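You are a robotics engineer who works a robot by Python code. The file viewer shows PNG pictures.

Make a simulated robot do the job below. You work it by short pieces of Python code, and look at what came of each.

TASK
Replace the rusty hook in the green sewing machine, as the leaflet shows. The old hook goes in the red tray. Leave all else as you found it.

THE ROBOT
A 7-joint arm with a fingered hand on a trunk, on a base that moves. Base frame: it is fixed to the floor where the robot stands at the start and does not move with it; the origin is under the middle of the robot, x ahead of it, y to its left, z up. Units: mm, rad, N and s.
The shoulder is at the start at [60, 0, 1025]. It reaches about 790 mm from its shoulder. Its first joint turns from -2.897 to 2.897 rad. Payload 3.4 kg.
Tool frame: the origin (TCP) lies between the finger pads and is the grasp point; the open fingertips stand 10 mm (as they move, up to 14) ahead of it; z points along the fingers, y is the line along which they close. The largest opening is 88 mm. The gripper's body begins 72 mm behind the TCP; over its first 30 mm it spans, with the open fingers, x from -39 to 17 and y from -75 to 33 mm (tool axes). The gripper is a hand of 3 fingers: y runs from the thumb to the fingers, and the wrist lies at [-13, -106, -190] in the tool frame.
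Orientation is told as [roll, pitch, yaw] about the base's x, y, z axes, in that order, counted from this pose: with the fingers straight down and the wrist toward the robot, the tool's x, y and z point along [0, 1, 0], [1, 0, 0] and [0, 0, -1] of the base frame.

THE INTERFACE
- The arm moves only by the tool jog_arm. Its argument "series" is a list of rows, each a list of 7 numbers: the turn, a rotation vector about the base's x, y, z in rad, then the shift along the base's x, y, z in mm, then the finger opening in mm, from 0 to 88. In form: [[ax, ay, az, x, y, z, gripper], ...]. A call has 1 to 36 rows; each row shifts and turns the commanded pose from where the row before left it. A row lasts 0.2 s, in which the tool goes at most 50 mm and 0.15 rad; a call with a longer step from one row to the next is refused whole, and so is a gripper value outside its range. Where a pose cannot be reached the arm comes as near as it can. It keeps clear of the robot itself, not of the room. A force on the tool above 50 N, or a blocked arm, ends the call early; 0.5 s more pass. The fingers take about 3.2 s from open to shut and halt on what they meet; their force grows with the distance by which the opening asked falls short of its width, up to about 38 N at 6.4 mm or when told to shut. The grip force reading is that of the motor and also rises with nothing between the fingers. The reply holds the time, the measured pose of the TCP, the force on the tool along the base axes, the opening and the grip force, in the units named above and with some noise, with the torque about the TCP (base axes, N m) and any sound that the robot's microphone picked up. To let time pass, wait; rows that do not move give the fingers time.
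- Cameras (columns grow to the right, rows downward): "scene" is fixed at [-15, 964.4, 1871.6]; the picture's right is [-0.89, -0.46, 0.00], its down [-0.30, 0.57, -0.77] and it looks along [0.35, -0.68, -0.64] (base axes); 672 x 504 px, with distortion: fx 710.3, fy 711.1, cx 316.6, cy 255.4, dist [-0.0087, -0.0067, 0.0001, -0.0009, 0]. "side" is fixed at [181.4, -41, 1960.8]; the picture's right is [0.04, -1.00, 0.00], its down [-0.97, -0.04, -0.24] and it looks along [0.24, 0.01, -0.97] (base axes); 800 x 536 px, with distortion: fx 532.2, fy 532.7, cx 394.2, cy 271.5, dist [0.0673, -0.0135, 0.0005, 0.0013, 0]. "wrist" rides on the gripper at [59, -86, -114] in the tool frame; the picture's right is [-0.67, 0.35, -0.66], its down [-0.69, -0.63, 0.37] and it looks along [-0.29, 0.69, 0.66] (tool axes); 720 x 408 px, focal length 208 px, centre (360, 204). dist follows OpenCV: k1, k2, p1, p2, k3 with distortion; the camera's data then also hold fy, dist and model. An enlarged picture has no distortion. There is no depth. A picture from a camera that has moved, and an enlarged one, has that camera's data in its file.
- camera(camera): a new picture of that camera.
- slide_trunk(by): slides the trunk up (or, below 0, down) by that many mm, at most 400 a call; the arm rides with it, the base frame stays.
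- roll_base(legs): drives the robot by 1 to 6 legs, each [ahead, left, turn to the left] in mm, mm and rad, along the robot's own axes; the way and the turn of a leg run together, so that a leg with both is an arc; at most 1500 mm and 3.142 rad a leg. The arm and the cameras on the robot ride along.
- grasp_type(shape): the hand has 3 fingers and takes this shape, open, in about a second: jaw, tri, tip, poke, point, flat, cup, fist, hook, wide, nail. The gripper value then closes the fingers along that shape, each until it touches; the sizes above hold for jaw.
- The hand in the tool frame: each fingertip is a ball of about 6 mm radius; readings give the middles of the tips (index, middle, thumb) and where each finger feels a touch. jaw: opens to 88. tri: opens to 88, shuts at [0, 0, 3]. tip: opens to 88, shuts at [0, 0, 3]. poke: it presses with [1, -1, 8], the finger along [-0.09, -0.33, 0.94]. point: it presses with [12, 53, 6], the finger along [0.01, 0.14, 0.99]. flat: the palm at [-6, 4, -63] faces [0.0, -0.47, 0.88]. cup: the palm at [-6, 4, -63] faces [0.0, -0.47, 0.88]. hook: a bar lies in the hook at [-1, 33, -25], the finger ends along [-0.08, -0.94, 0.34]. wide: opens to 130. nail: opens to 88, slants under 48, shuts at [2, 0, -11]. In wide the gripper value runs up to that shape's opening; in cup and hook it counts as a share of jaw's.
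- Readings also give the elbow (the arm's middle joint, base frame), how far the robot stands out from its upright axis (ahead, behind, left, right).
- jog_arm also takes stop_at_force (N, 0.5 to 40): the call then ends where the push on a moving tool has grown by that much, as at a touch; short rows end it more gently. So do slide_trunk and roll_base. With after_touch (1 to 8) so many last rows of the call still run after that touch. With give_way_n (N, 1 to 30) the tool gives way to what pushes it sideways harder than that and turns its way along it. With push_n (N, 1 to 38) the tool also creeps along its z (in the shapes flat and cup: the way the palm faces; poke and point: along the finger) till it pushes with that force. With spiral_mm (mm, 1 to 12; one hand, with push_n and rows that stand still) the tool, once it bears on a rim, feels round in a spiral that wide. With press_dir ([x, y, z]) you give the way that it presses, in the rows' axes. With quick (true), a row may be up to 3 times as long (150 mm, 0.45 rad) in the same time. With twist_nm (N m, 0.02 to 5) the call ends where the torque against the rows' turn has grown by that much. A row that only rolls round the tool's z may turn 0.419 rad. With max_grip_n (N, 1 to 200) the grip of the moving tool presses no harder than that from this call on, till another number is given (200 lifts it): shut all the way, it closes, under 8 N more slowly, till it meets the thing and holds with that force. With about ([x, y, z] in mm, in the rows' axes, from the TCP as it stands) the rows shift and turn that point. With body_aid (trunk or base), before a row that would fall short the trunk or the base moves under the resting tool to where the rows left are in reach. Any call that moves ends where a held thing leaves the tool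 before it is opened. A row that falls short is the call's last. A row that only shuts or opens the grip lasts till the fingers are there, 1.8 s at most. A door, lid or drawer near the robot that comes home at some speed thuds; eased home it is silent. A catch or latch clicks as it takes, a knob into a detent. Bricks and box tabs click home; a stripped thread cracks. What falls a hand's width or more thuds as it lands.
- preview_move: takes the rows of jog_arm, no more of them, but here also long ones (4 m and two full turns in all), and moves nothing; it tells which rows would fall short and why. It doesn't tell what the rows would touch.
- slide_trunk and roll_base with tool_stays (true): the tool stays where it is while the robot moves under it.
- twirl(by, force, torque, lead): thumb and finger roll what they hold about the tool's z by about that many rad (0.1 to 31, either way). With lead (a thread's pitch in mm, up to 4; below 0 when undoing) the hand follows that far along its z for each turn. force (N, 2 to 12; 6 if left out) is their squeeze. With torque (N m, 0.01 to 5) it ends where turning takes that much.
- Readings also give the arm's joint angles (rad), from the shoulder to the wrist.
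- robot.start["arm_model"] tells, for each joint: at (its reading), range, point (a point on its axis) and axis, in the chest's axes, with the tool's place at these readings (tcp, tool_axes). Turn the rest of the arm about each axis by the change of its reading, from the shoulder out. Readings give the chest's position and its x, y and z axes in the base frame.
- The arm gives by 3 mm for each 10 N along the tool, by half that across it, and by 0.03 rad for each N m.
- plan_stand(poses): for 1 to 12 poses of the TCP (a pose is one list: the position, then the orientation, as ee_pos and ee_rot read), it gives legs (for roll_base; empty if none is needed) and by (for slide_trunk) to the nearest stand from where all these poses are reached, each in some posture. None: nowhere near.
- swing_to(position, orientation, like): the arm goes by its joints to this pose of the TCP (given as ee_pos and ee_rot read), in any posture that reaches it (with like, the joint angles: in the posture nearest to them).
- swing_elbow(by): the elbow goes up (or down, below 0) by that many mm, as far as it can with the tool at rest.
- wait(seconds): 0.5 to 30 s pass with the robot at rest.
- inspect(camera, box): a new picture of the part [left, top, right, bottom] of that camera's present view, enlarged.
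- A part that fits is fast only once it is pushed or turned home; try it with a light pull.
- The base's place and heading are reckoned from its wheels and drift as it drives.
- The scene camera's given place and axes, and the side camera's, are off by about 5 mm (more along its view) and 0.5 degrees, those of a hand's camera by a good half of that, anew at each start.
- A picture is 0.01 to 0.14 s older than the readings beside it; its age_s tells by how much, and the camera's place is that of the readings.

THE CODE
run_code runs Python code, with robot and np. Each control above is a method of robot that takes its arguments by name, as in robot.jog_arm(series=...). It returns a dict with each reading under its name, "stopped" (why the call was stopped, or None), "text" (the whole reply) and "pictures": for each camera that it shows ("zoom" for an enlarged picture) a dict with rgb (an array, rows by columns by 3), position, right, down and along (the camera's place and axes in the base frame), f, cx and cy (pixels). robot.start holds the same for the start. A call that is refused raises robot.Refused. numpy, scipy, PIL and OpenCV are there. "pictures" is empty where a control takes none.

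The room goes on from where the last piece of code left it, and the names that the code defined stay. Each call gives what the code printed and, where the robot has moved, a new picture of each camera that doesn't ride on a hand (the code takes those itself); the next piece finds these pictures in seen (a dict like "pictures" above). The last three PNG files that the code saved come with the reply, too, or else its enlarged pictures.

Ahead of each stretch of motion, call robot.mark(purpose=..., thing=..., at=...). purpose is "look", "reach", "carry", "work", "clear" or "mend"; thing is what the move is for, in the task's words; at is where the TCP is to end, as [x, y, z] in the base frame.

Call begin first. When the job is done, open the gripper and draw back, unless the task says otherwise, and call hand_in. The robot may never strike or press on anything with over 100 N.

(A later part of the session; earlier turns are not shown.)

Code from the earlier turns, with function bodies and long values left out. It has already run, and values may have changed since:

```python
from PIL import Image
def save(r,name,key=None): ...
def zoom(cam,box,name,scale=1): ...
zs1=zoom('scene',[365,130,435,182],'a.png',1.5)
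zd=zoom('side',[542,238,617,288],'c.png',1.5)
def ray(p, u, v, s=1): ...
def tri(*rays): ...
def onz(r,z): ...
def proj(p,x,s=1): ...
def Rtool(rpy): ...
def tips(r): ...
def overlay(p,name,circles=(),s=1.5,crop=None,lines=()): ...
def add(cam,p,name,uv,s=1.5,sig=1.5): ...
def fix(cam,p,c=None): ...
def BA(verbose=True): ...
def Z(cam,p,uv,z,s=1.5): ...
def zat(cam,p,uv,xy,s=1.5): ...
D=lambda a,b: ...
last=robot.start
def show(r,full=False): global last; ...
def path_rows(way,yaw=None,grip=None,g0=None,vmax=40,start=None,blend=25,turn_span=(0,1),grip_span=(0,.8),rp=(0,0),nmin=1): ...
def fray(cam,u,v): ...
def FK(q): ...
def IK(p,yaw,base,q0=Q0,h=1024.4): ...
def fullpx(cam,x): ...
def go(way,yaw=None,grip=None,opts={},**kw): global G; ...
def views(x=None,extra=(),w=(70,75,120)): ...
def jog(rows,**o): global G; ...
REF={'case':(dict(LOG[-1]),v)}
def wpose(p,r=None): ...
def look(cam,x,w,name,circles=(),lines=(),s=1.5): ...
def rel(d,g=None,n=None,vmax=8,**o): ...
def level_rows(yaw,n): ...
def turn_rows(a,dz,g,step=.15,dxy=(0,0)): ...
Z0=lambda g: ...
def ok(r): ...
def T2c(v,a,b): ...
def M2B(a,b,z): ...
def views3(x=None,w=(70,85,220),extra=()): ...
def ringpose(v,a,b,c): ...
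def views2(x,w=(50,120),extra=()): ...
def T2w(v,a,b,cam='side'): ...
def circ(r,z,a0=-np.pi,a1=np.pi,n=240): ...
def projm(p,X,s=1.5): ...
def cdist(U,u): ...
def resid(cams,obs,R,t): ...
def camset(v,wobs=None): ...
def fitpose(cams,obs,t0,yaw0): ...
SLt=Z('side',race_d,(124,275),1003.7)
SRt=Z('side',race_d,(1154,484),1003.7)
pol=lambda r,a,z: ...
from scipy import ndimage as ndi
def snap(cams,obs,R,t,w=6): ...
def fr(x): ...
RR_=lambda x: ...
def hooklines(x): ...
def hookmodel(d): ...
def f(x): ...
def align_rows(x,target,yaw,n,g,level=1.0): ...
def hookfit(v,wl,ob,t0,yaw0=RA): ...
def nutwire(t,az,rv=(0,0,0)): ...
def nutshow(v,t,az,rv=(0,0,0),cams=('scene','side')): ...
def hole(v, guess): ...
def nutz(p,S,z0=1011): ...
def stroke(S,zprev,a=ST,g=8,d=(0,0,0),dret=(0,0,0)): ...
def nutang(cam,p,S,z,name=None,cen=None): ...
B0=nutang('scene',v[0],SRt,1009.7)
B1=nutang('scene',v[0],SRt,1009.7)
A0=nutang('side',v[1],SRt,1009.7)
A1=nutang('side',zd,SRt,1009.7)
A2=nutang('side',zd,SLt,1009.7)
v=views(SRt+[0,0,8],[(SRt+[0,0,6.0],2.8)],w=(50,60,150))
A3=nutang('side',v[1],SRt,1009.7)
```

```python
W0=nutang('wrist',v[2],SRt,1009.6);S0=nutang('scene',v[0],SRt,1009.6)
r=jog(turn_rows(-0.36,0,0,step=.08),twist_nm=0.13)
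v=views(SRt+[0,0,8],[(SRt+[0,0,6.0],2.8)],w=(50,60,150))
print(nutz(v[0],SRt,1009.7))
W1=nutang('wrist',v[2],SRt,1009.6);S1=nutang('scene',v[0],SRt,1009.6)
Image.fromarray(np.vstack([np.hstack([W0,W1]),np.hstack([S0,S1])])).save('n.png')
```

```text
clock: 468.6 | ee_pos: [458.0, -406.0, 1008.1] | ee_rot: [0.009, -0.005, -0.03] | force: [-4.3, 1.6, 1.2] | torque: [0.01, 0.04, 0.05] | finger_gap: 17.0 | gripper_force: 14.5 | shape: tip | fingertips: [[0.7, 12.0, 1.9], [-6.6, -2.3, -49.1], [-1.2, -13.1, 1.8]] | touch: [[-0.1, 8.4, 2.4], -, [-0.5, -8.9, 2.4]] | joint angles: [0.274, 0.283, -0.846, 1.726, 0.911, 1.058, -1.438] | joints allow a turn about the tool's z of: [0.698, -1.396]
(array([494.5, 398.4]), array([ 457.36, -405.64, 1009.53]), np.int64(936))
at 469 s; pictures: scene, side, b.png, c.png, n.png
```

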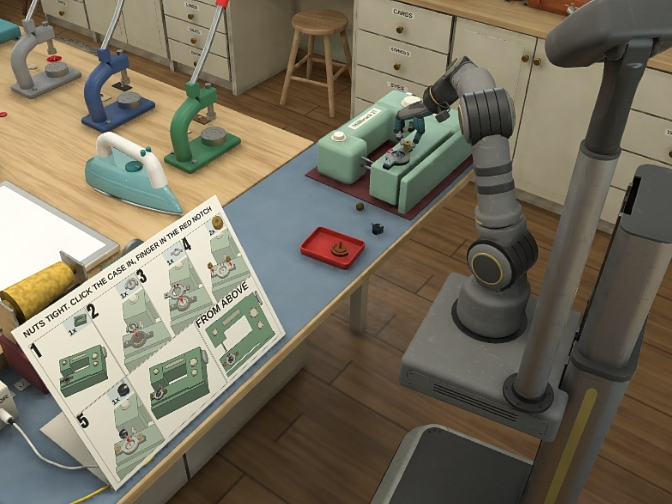

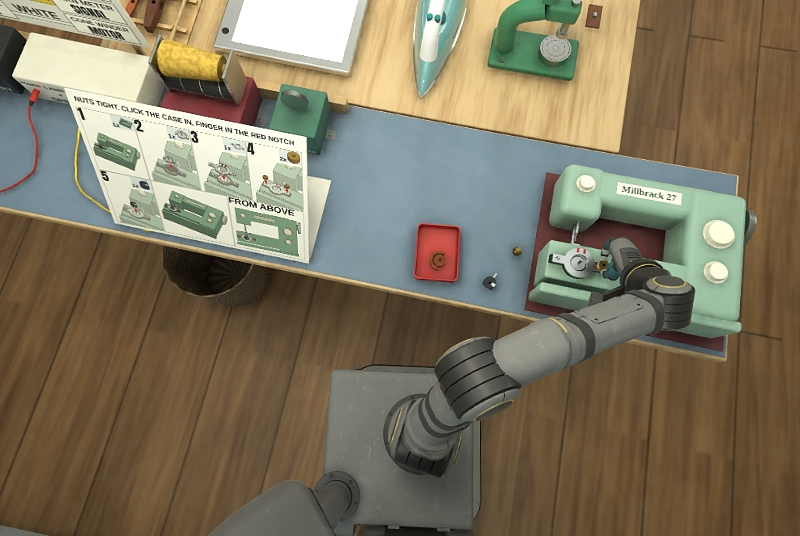

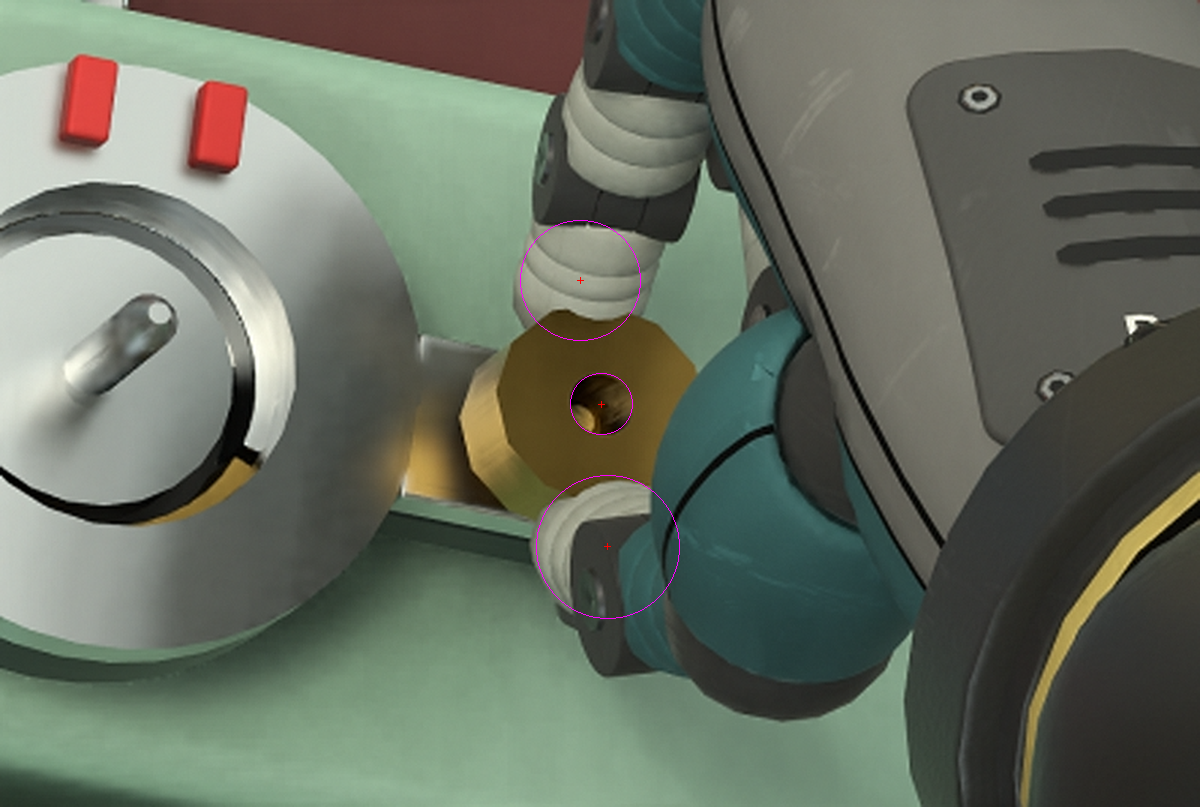

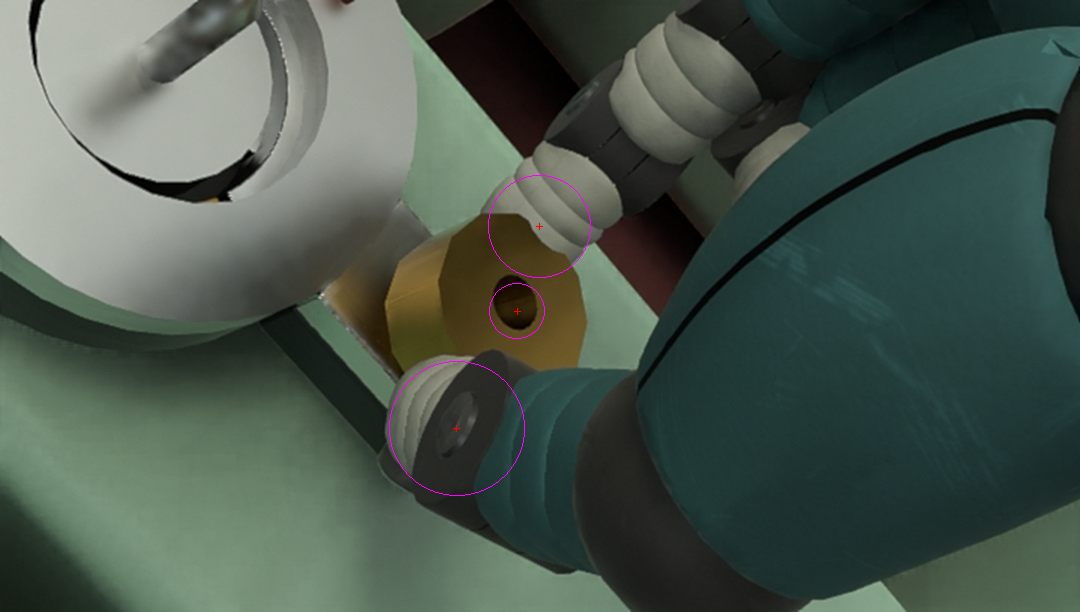

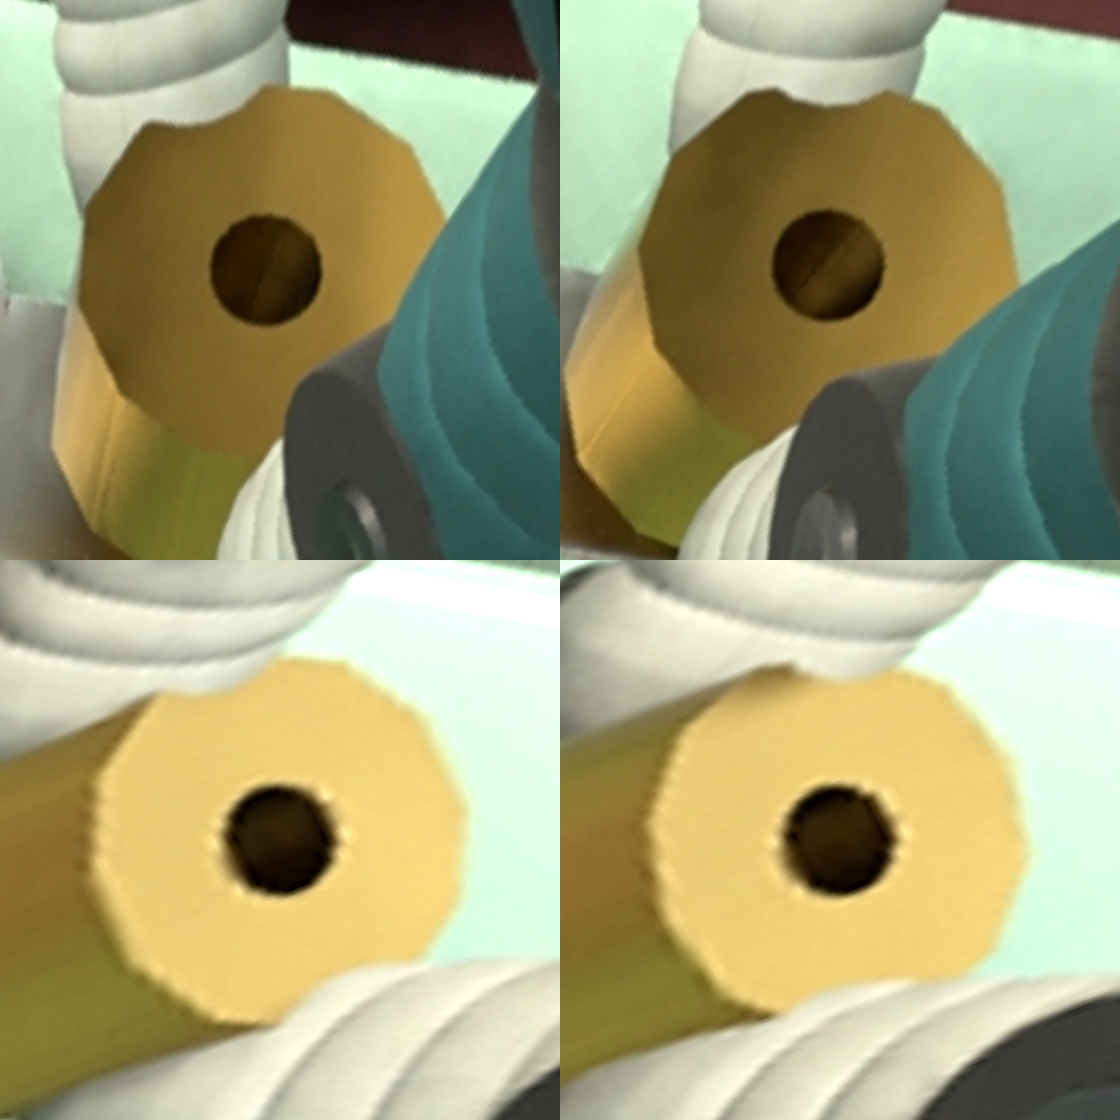

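```python
print({k:(v_ if k!='rgb' else v_.shape) for k,v_ in zs1.items()})
print({k:(v_ if k!='rgb' else v_.shape) for k,v_ in v[0].items()})
c=onz(ray(fix('scene',zs1),zs1['cx'],zs1['cy'],1),1005);u=fullpx('scene',c);print(c,u)
for w in (60,70,80,90):
    p=look('scene',c,w,'a.png');print(w,p['f'],nutz(p,SRt,1009.6))
print([type(x) for x in REF['case']],[list(x.keys())[:8] for x in REF['case'] if isinstance(x,dict)])
```

```text
{'position': array([ -15. ,  964.4, 1871.6]), 'right': array([-0.887, -0.461,  0.   ]), 'down': array([-0.295,  0.569, -0.768]), 'along': array([ 0.354, -0.681, -0.641]), 'f': 6809.4, 'cx': -464.6, 'cy': 1205.5, 'age_s': 0.036, 'rgb': (506, 672, 3)}
{'position': array([ -15. ,  964.4, 1871.6]), 'right': array([-0.887, -0.461,  0.   ]), 'down': array([-0.295,  0.569, -0.768]), 'along': array([ 0.354, -0.681, -0.641]), 'f': 9530.9, 'cx': -892.3, 'cy': 1780.5, 'age_s': 0.055, 'rgb': (506, 672, 3)}
[ 460.106   50.161 1005.   ] [316.6 255.4]
Traceback (most recent call last):
  File "code106", line 5, in <module>
    p=look('scene',c,w,'a.png');print(w,p['f'],nutz(p,SRt,1009.6))
                                               ~~~~^^^^^^^^^^^^^^
  File "code97", line 7, in nutz
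    c=im[y0:y1,x0:x1,0];th=(np.percentile(c,80)+np.percentile(c,3))/2;m=c<th
                            ~~~~~~~~~~~~~^^^^^^
IndexError: index -1 is out of bounds for axis 0 with size 0
at 469 s; pictures: a.png
```

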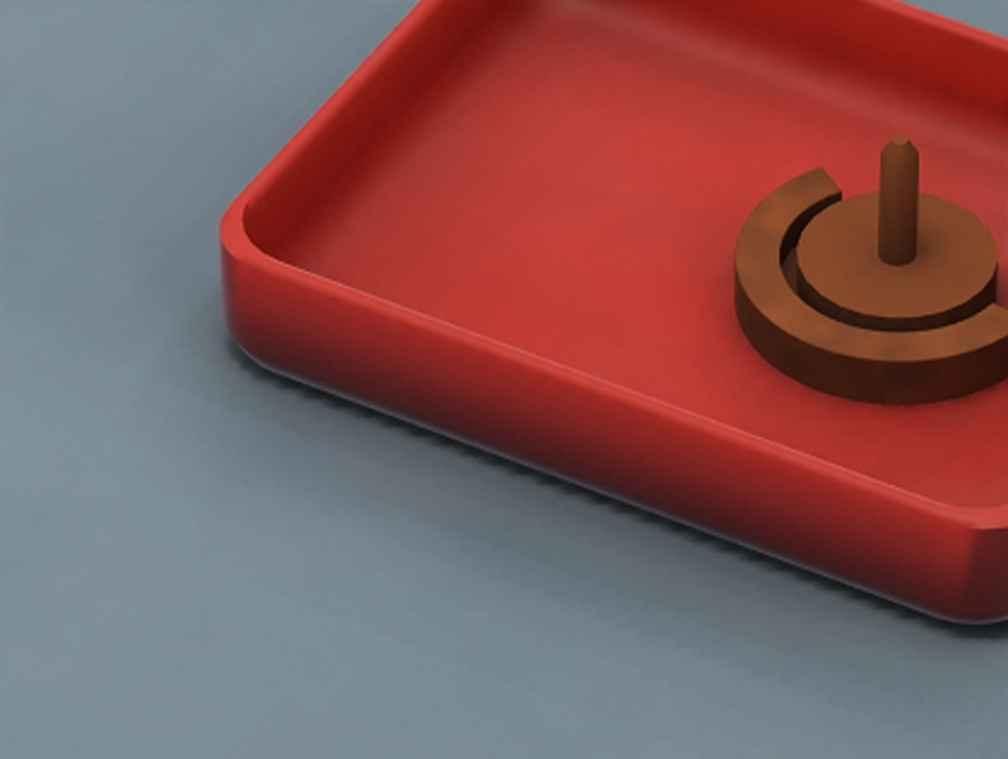

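```python
c=onz(ray(fix('scene',zs1),335.5,252.5,1),1005);u=fullpx('scene',c);print(c,u)
p=look('scene',c,70,'a.png');print(p['f'],p['cx'],p['cy'],nutz(p,SRt,1009.6),nutz(zs1,SRt,1009.6))
def crop(p,x,r=70,s=5):
    u=proj(fix('scene',p),x,1);im=Image.fromarray(np.array(p['rgb']).astype(np.uint8))
    return np.array(im.transform((2*r*s//2*1,2*r*s//2*1),Image.EXTENT,(u[0]-r,u[1]-r,u[0]+r,u[1]+r),Image.BICUBIC))
Image.fromarray(np.hstack([crop(zs1,SRt,70,9),crop(p,SRt,70,9)])).save('n.png')
```

```text
[ 453.198 -349.875 1005.   ] [399.994 155.935]
6809.4 -464.6 1205.5 (array([612.2, 184.6]), array([ 457.43, -405.61, 1009.56]), np.int64(475)) (array([612.2, 183.9]), array([ 457.44, -405.61, 1009.68]), np.int64(479))
at 469 s; pictures: a.png, n.png
```

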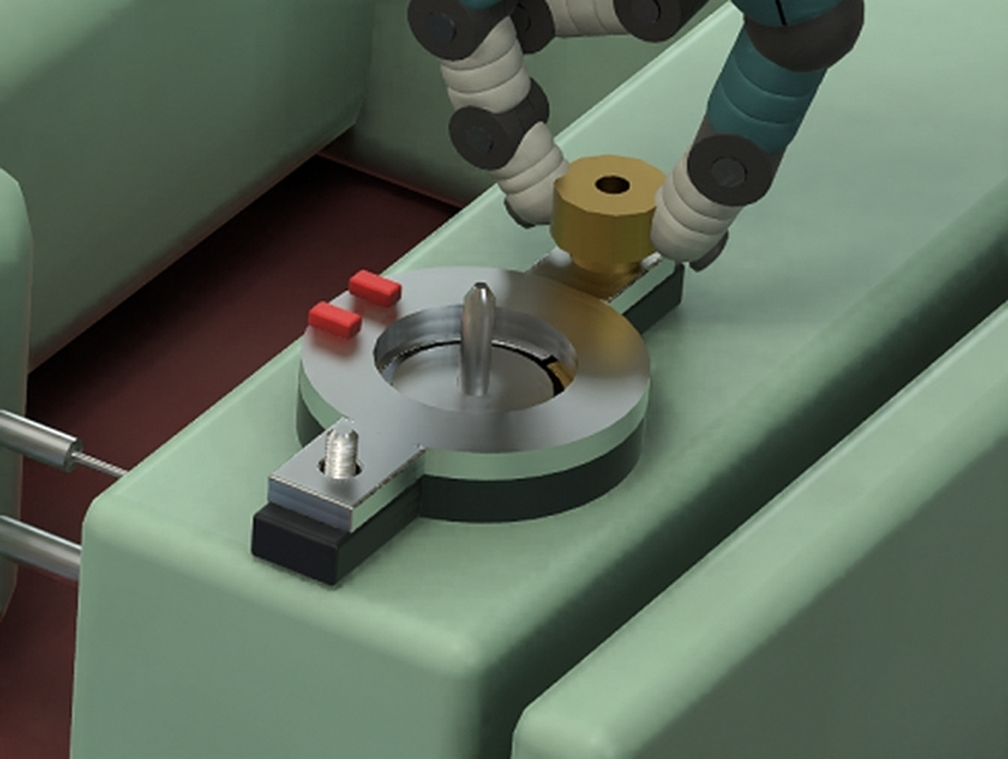

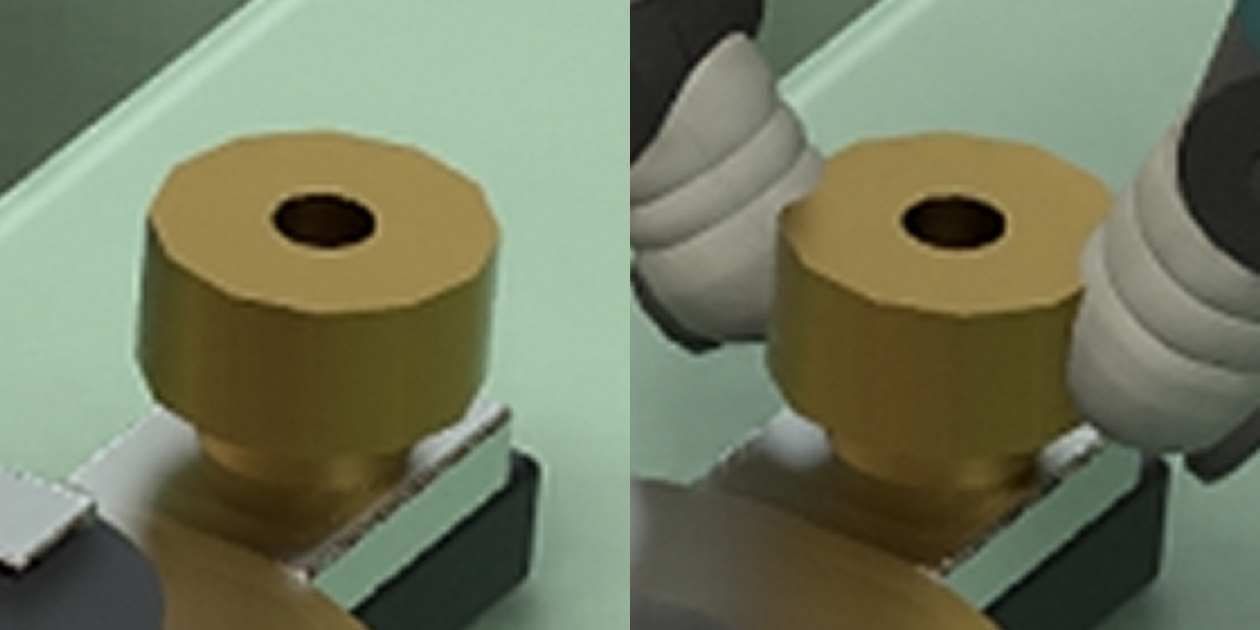

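```python
W0=W1;S0=S1
r=jog(turn_rows(-0.9,-0.05,0,step=.08,dxy=(-0.4,0.2)),twist_nm=0.10)
v=views(SRt+[0,0,8],[(SRt+[0,0,6.0],2.8)],w=(50,60,150))
print(nutz(v[0],SRt,1009.6))
W1=nutang('wrist',v[2],SRt,1009.5);S1=nutang('scene',v[0],SRt,1009.5)
Image.fromarray(np.vstack([np.hstack([W0,W1]),np.hstack([S0,S1])])).save('n.png')
```

```text
clock: 472.7 | ee_pos: [457.1, -404.9, 1008.2] | ee_rot: [0.005, -0.009, -0.913] | force: [-2.0, 1.1, -0.3] | torque: [-0.03, 0.04, 0.15] | finger_gap: 14.8 | gripper_force: 13.8 | shape: tip | fingertips: [[0.9, 11.2, 2.2], [-6.6, -2.3, -49.1], [-1.2, -13.1, 1.8]] | touch: [[0.7, 9.6, 2.7], -, [1.7, -9.8, 2.0]] | joint angles: [-0.194, 0.026, -0.995, 1.95, -0.094, 0.531, 0.187] | joints allow a turn about the tool's z of: [2.269, 0.0] | stopped in row 13: the torque grew by the amount asked; the commanded pose is now the measured one
(array([494.8, 408. ]), array([ 457.22, -405.69, 1008.25]), np.int64(633))
at 473 s; pictures: scene, side, b.png, c.png, n.png
```

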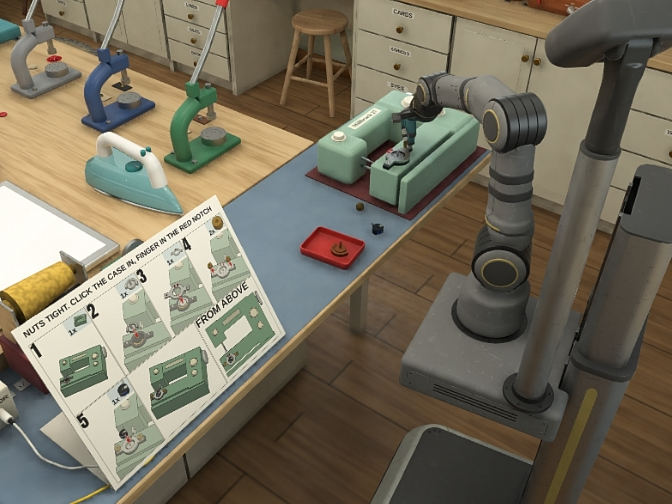

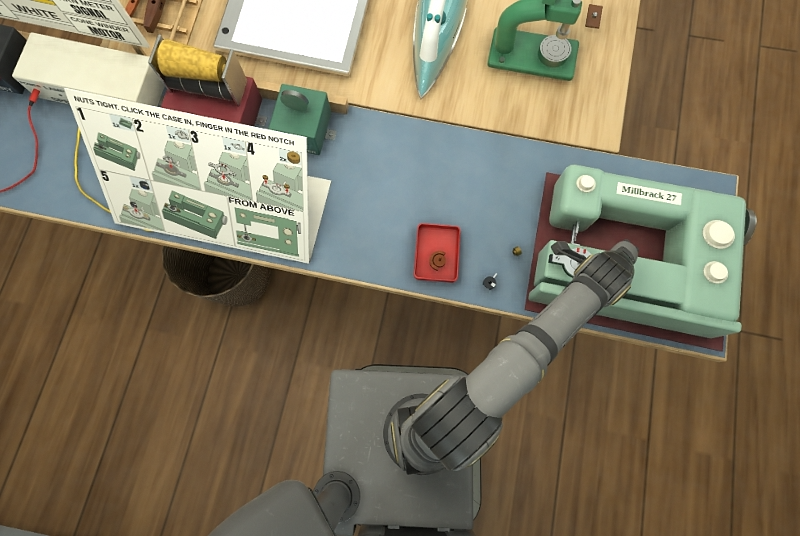

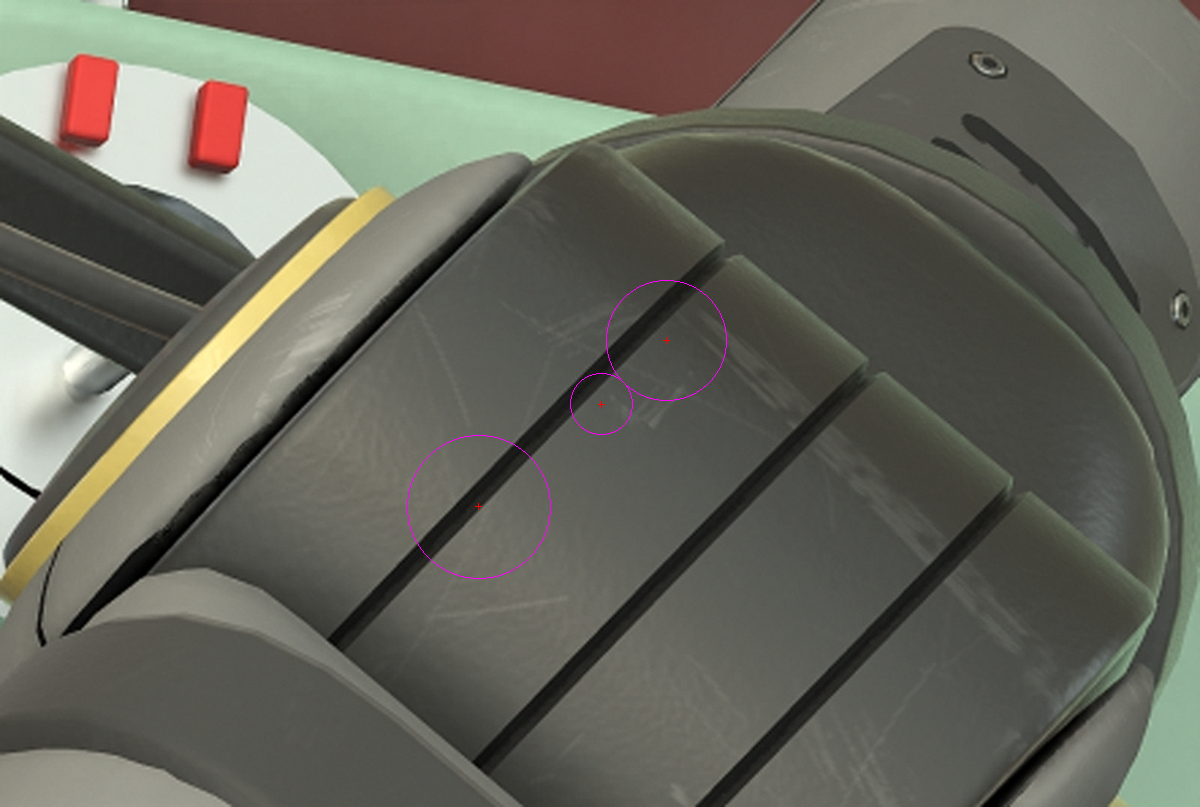

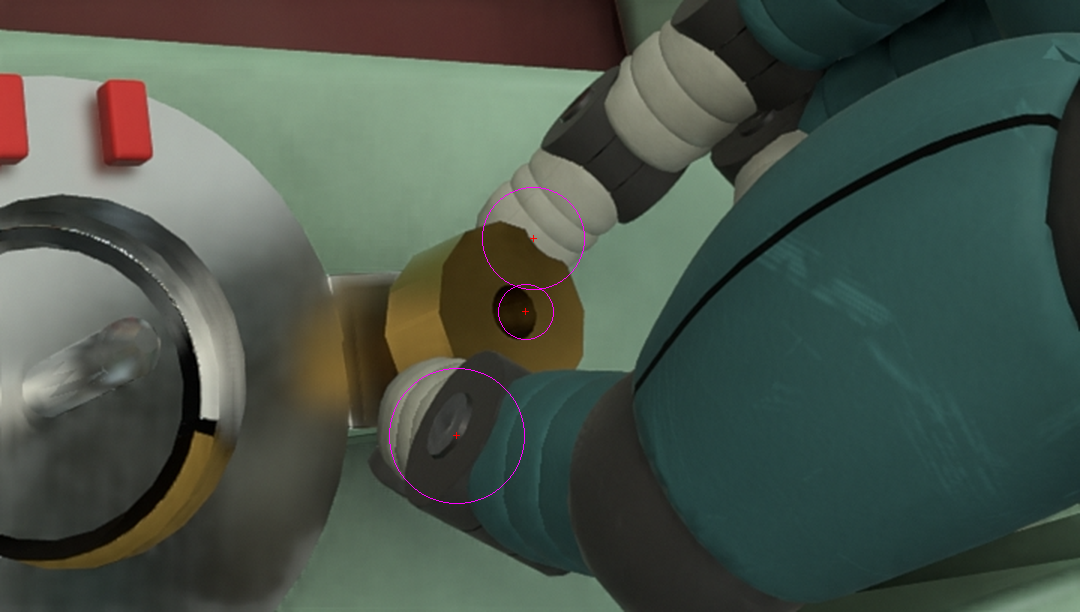

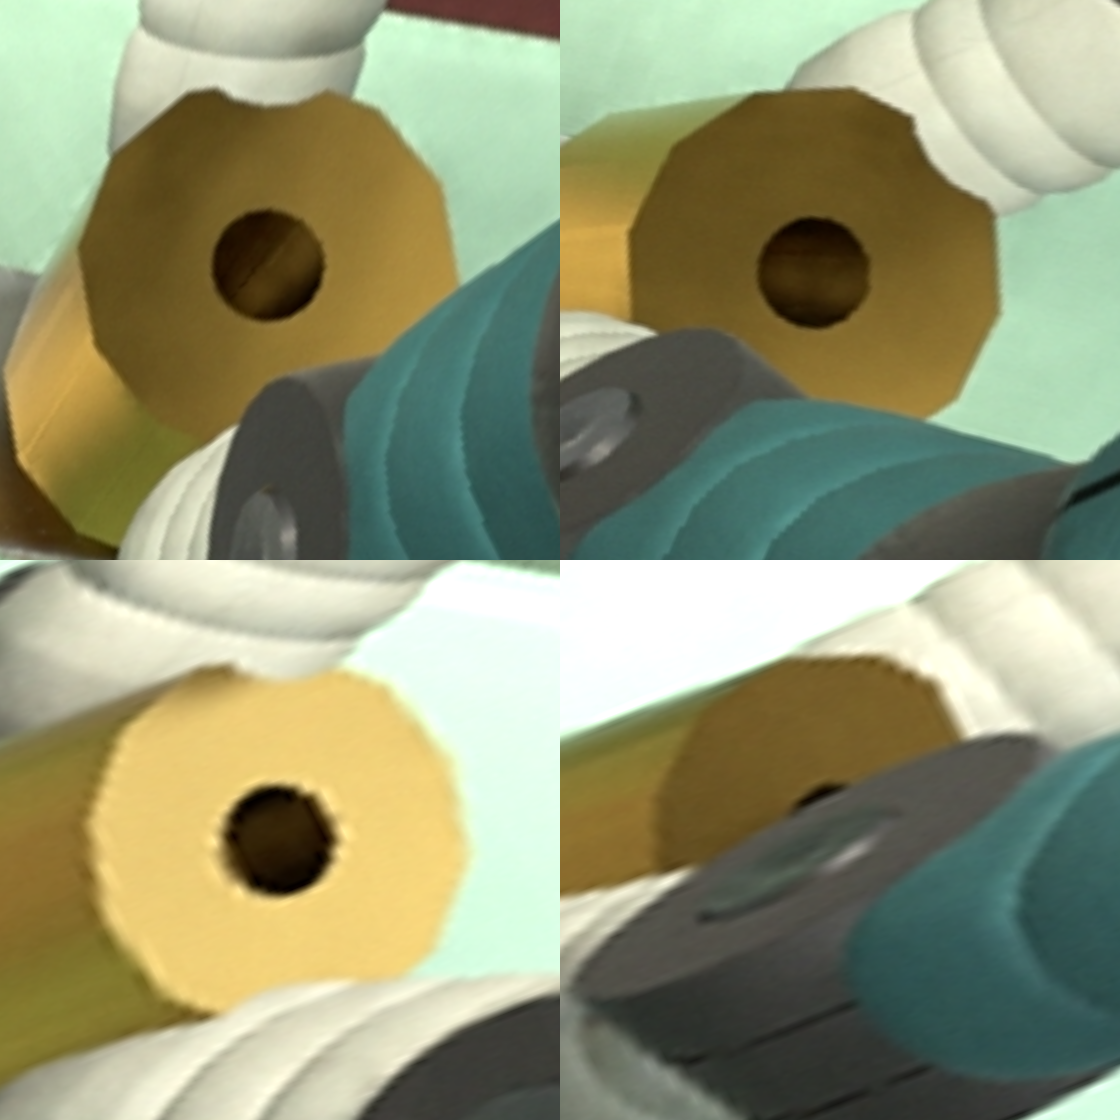

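```python
FN=np.array([511,-272,889.])
fs=look('scene',FN,40,'a.png',[(FN,9.4)]);fd=look('side',FN,45,'b.png',[(FN,9.4)])
L=[]
for yy in (-290,-300,-310,-320,-330):
    L.append([np.array([440,yy,880.]),np.array([600,yy,880.])])
for xx in (480,500,520,540,560):
    L.append([np.array([xx,-240,880.]),np.array([xx,-330,880.])])
fw=look('side',np.array([520,-300,920.]),130,'c.png',lines=L)
print([Z('side',REF['ring_on'][1],q,985) for q in ((160,55),(135,62),(118,85),(50,580),(470,108))])
```

```text
[array([ 509.221, -320.096,  985.   ]), array([ 508.227, -317.121,  985.   ]), array([ 505.286, -315.034,  985.   ]), array([ 444.442, -305.416,  985.   ]), array([ 504.186, -356.41 ,  985.   ])]
at 473 s; pictures: a.png, b.png, c.png
```

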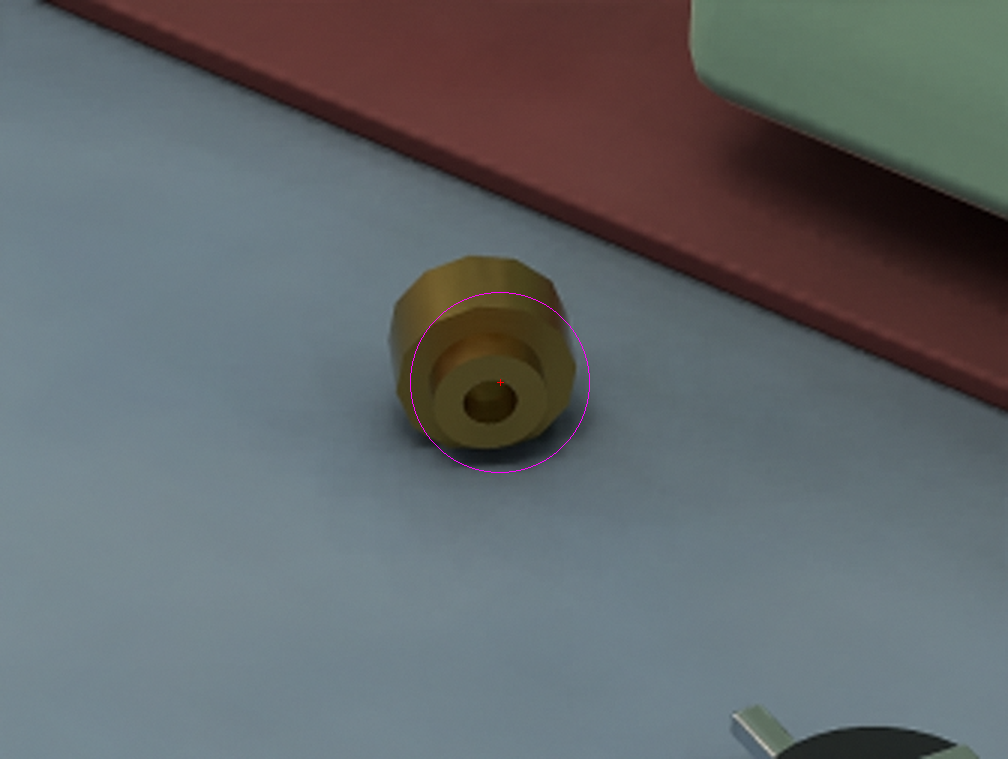

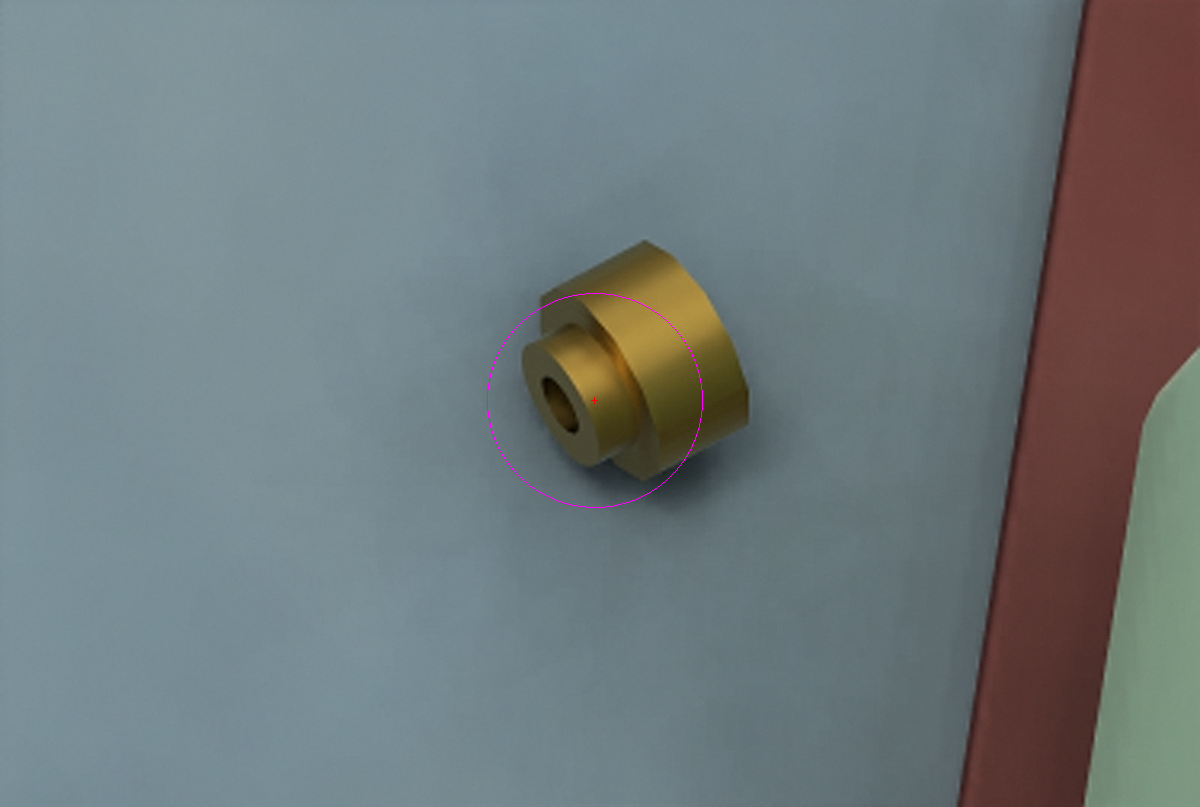

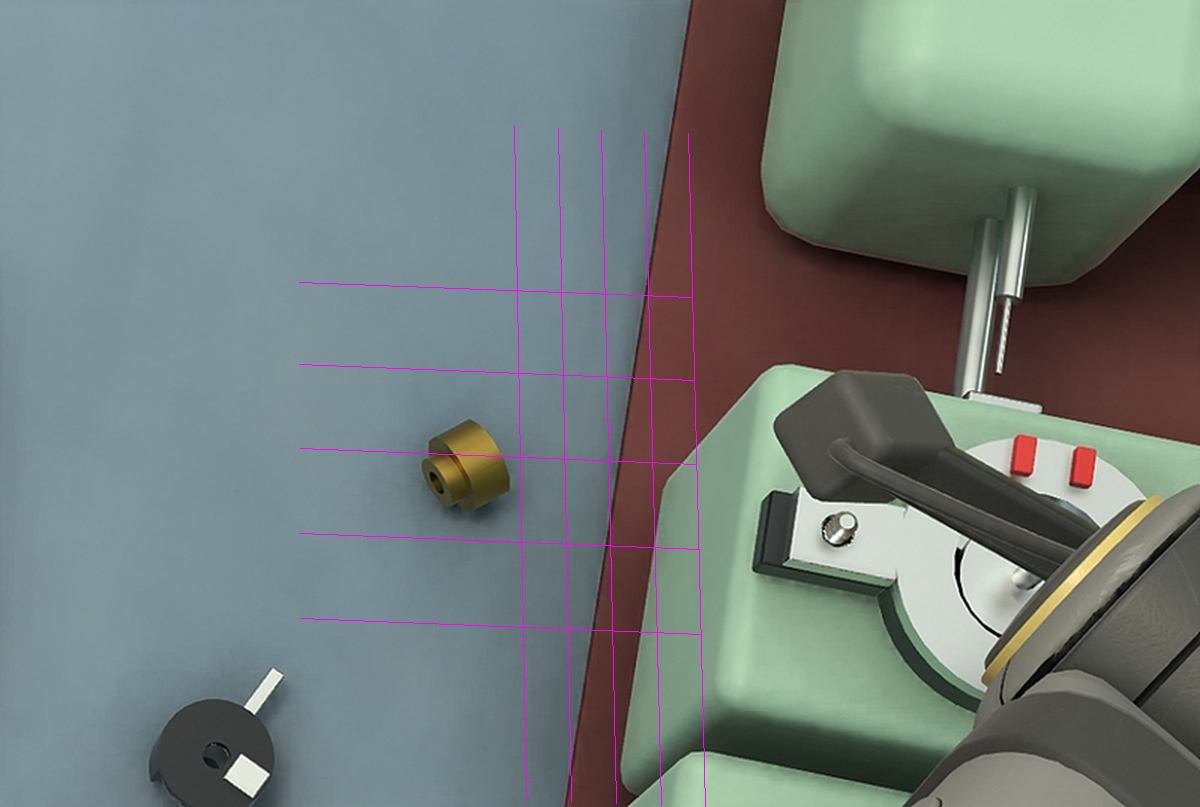

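```python
ce=T2c([fs,fd],(490,402),(560,405));print(ce)
a=Z('side',fd,(645,240),889)-Z('side',fd,(541,295),889);b=Z('side',fd,(748,424),889)-Z('side',fd,(645,481),889)
print(a,b,np.linalg.norm(a));U=(a+b);U/=np.linalg.norm(U);print(U,np.arctan2(U[1],U[0]))
TF=ce[0]+14*U
rv=np.cross([0,0,1],U)*np.pi/2
nutshow([fs,fd],ce[0]+13*U,np.arctan2(U[1],U[0]),rv)
YN=-1.25;ty=np.array([np.cos(YN),np.sin(YN),0])
I0=np.array([*(TF+10*U)[:2],899.5]);T0=I0-41*ty+[0,0,3.2];print(I0,T0)
p=np.array(last['ee_pos'])
rows=path_rows([[p[0],p[1],1045],[T0[0],T0[1]+10,1045],T0+[0,0,22]],YN,70,26,blend=40,grip_span=(.2,.7))
print(len(rows),robot.preview_move(series=rows+[[0,0,0,0,0,-22,70],[0,0,0,0,0,-12,30]])['text'])
```

```text
(array([ 510.708, -269.048,  888.447]), [0.07778876270980928, 0.07778876270968499])
[ 5.436 -9.171  0.   ] [ 5.576 -9.061  0.   ] 10.661084057783164
[ 0.517 -0.856  0.   ] -1.02739965581766
[ 523.117 -289.591  899.5  ] [ 510.189 -250.683  902.7  ]
10 every row is in reach
fingertips at the last pose, as now bent (base frame): [[516.0, -262.0, 888.0], [504.0, -252.0, 940.0], [506.0, -239.0, 889.0]]
at 473 s; pictures: scene, side, n.png
```

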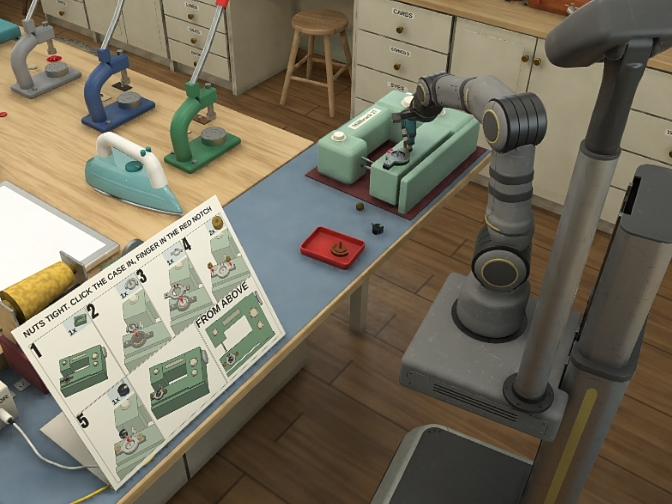

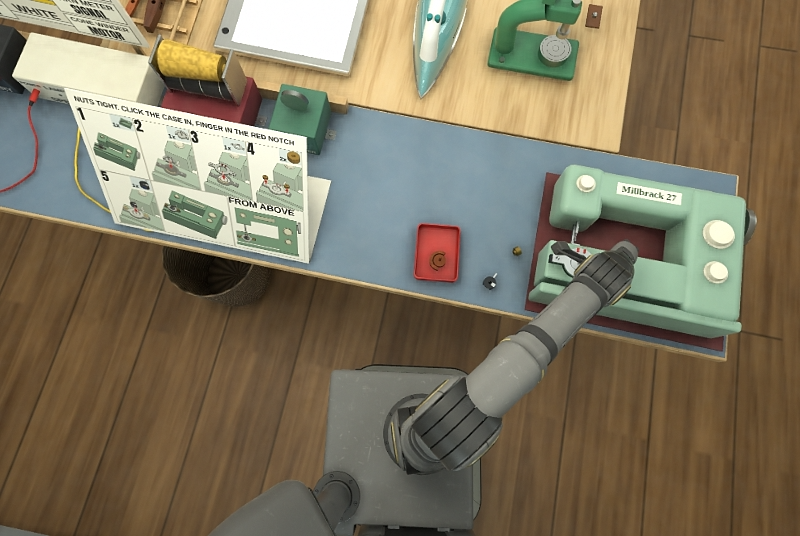

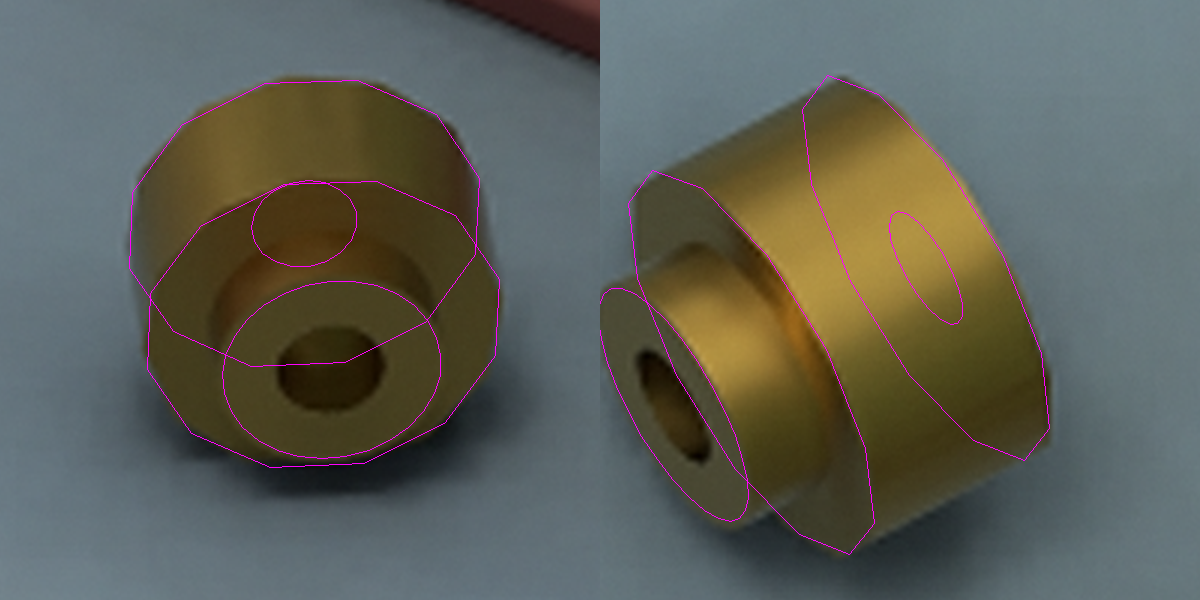

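```python
robot.mark(purpose='clear',thing='first brass nut',at=[457,-405,1045])
jog([Z0(27)])
robot.mark(purpose='mend',thing='second brass nut (lying on its side)',at=[float(x) for x in T0.round(1)])
p=np.array(last['ee_pos'])
ok(go([[p[0],p[1],1045],[T0[0],T0[1]+10,1045],T0+[0,0,13]],YN,70,blend=40,grip_span=(.2,.7),vmax=35))
v=views(TF+[0,0,10],[(TF,9.4),(I0,5.5)],w=(70,85,260))
print(tips(last))
```

```text
clock: 474.0 | ee_pos: [457.5, -404.8, 1008.4] | ee_rot: [0.006, -0.007, -0.915] | force: [-0.4, 0.6, -0.7] | mean force: [-1.0, 0.2, -0.21] | torque: [0.0, 0.01, 0.0] | finger_gap: 29.1 | gripper_force: 0.1 | shape: tip | fingertips: [[1.3, 19.0, 3.3], [-7.1, -4.2, -40.9], [-0.4, -20.5, 1.6]] | joint angles: [-0.194, 0.024, -0.993, 1.95, -0.098, 0.532, 0.194] | joints allow a turn about the tool's z of: [2.269, 0.0]
clock: 477.0 | ee_pos: [508.6, -251.4, 915.5] | ee_rot: [-0.005, 0.001, -1.256] | force: [-0.9, -0.5, 1.1] | torque: [-0.03, -0.04, 0.03] | finger_gap: 69.1 | gripper_force: 0.1 | shape: tip | fingertips: [[0.5, 41.0, 3.4], [-7.3, -3.1, -39.2], [0.2, -41.3, 2.5]] | joint angles: [-0.274, 0.145, -0.496, 2.136, -0.805, 0.7, 1.634] | joints allow a turn about the tool's z of: [2.618, -0.524]
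[[ 521.753 -290.232  912.057]
 [ 500.897 -250.689  954.739]
 [ 495.99  -212.069  913.04 ]]
at 477 s; pictures: scene, side, a.png, b.png, c.png
```

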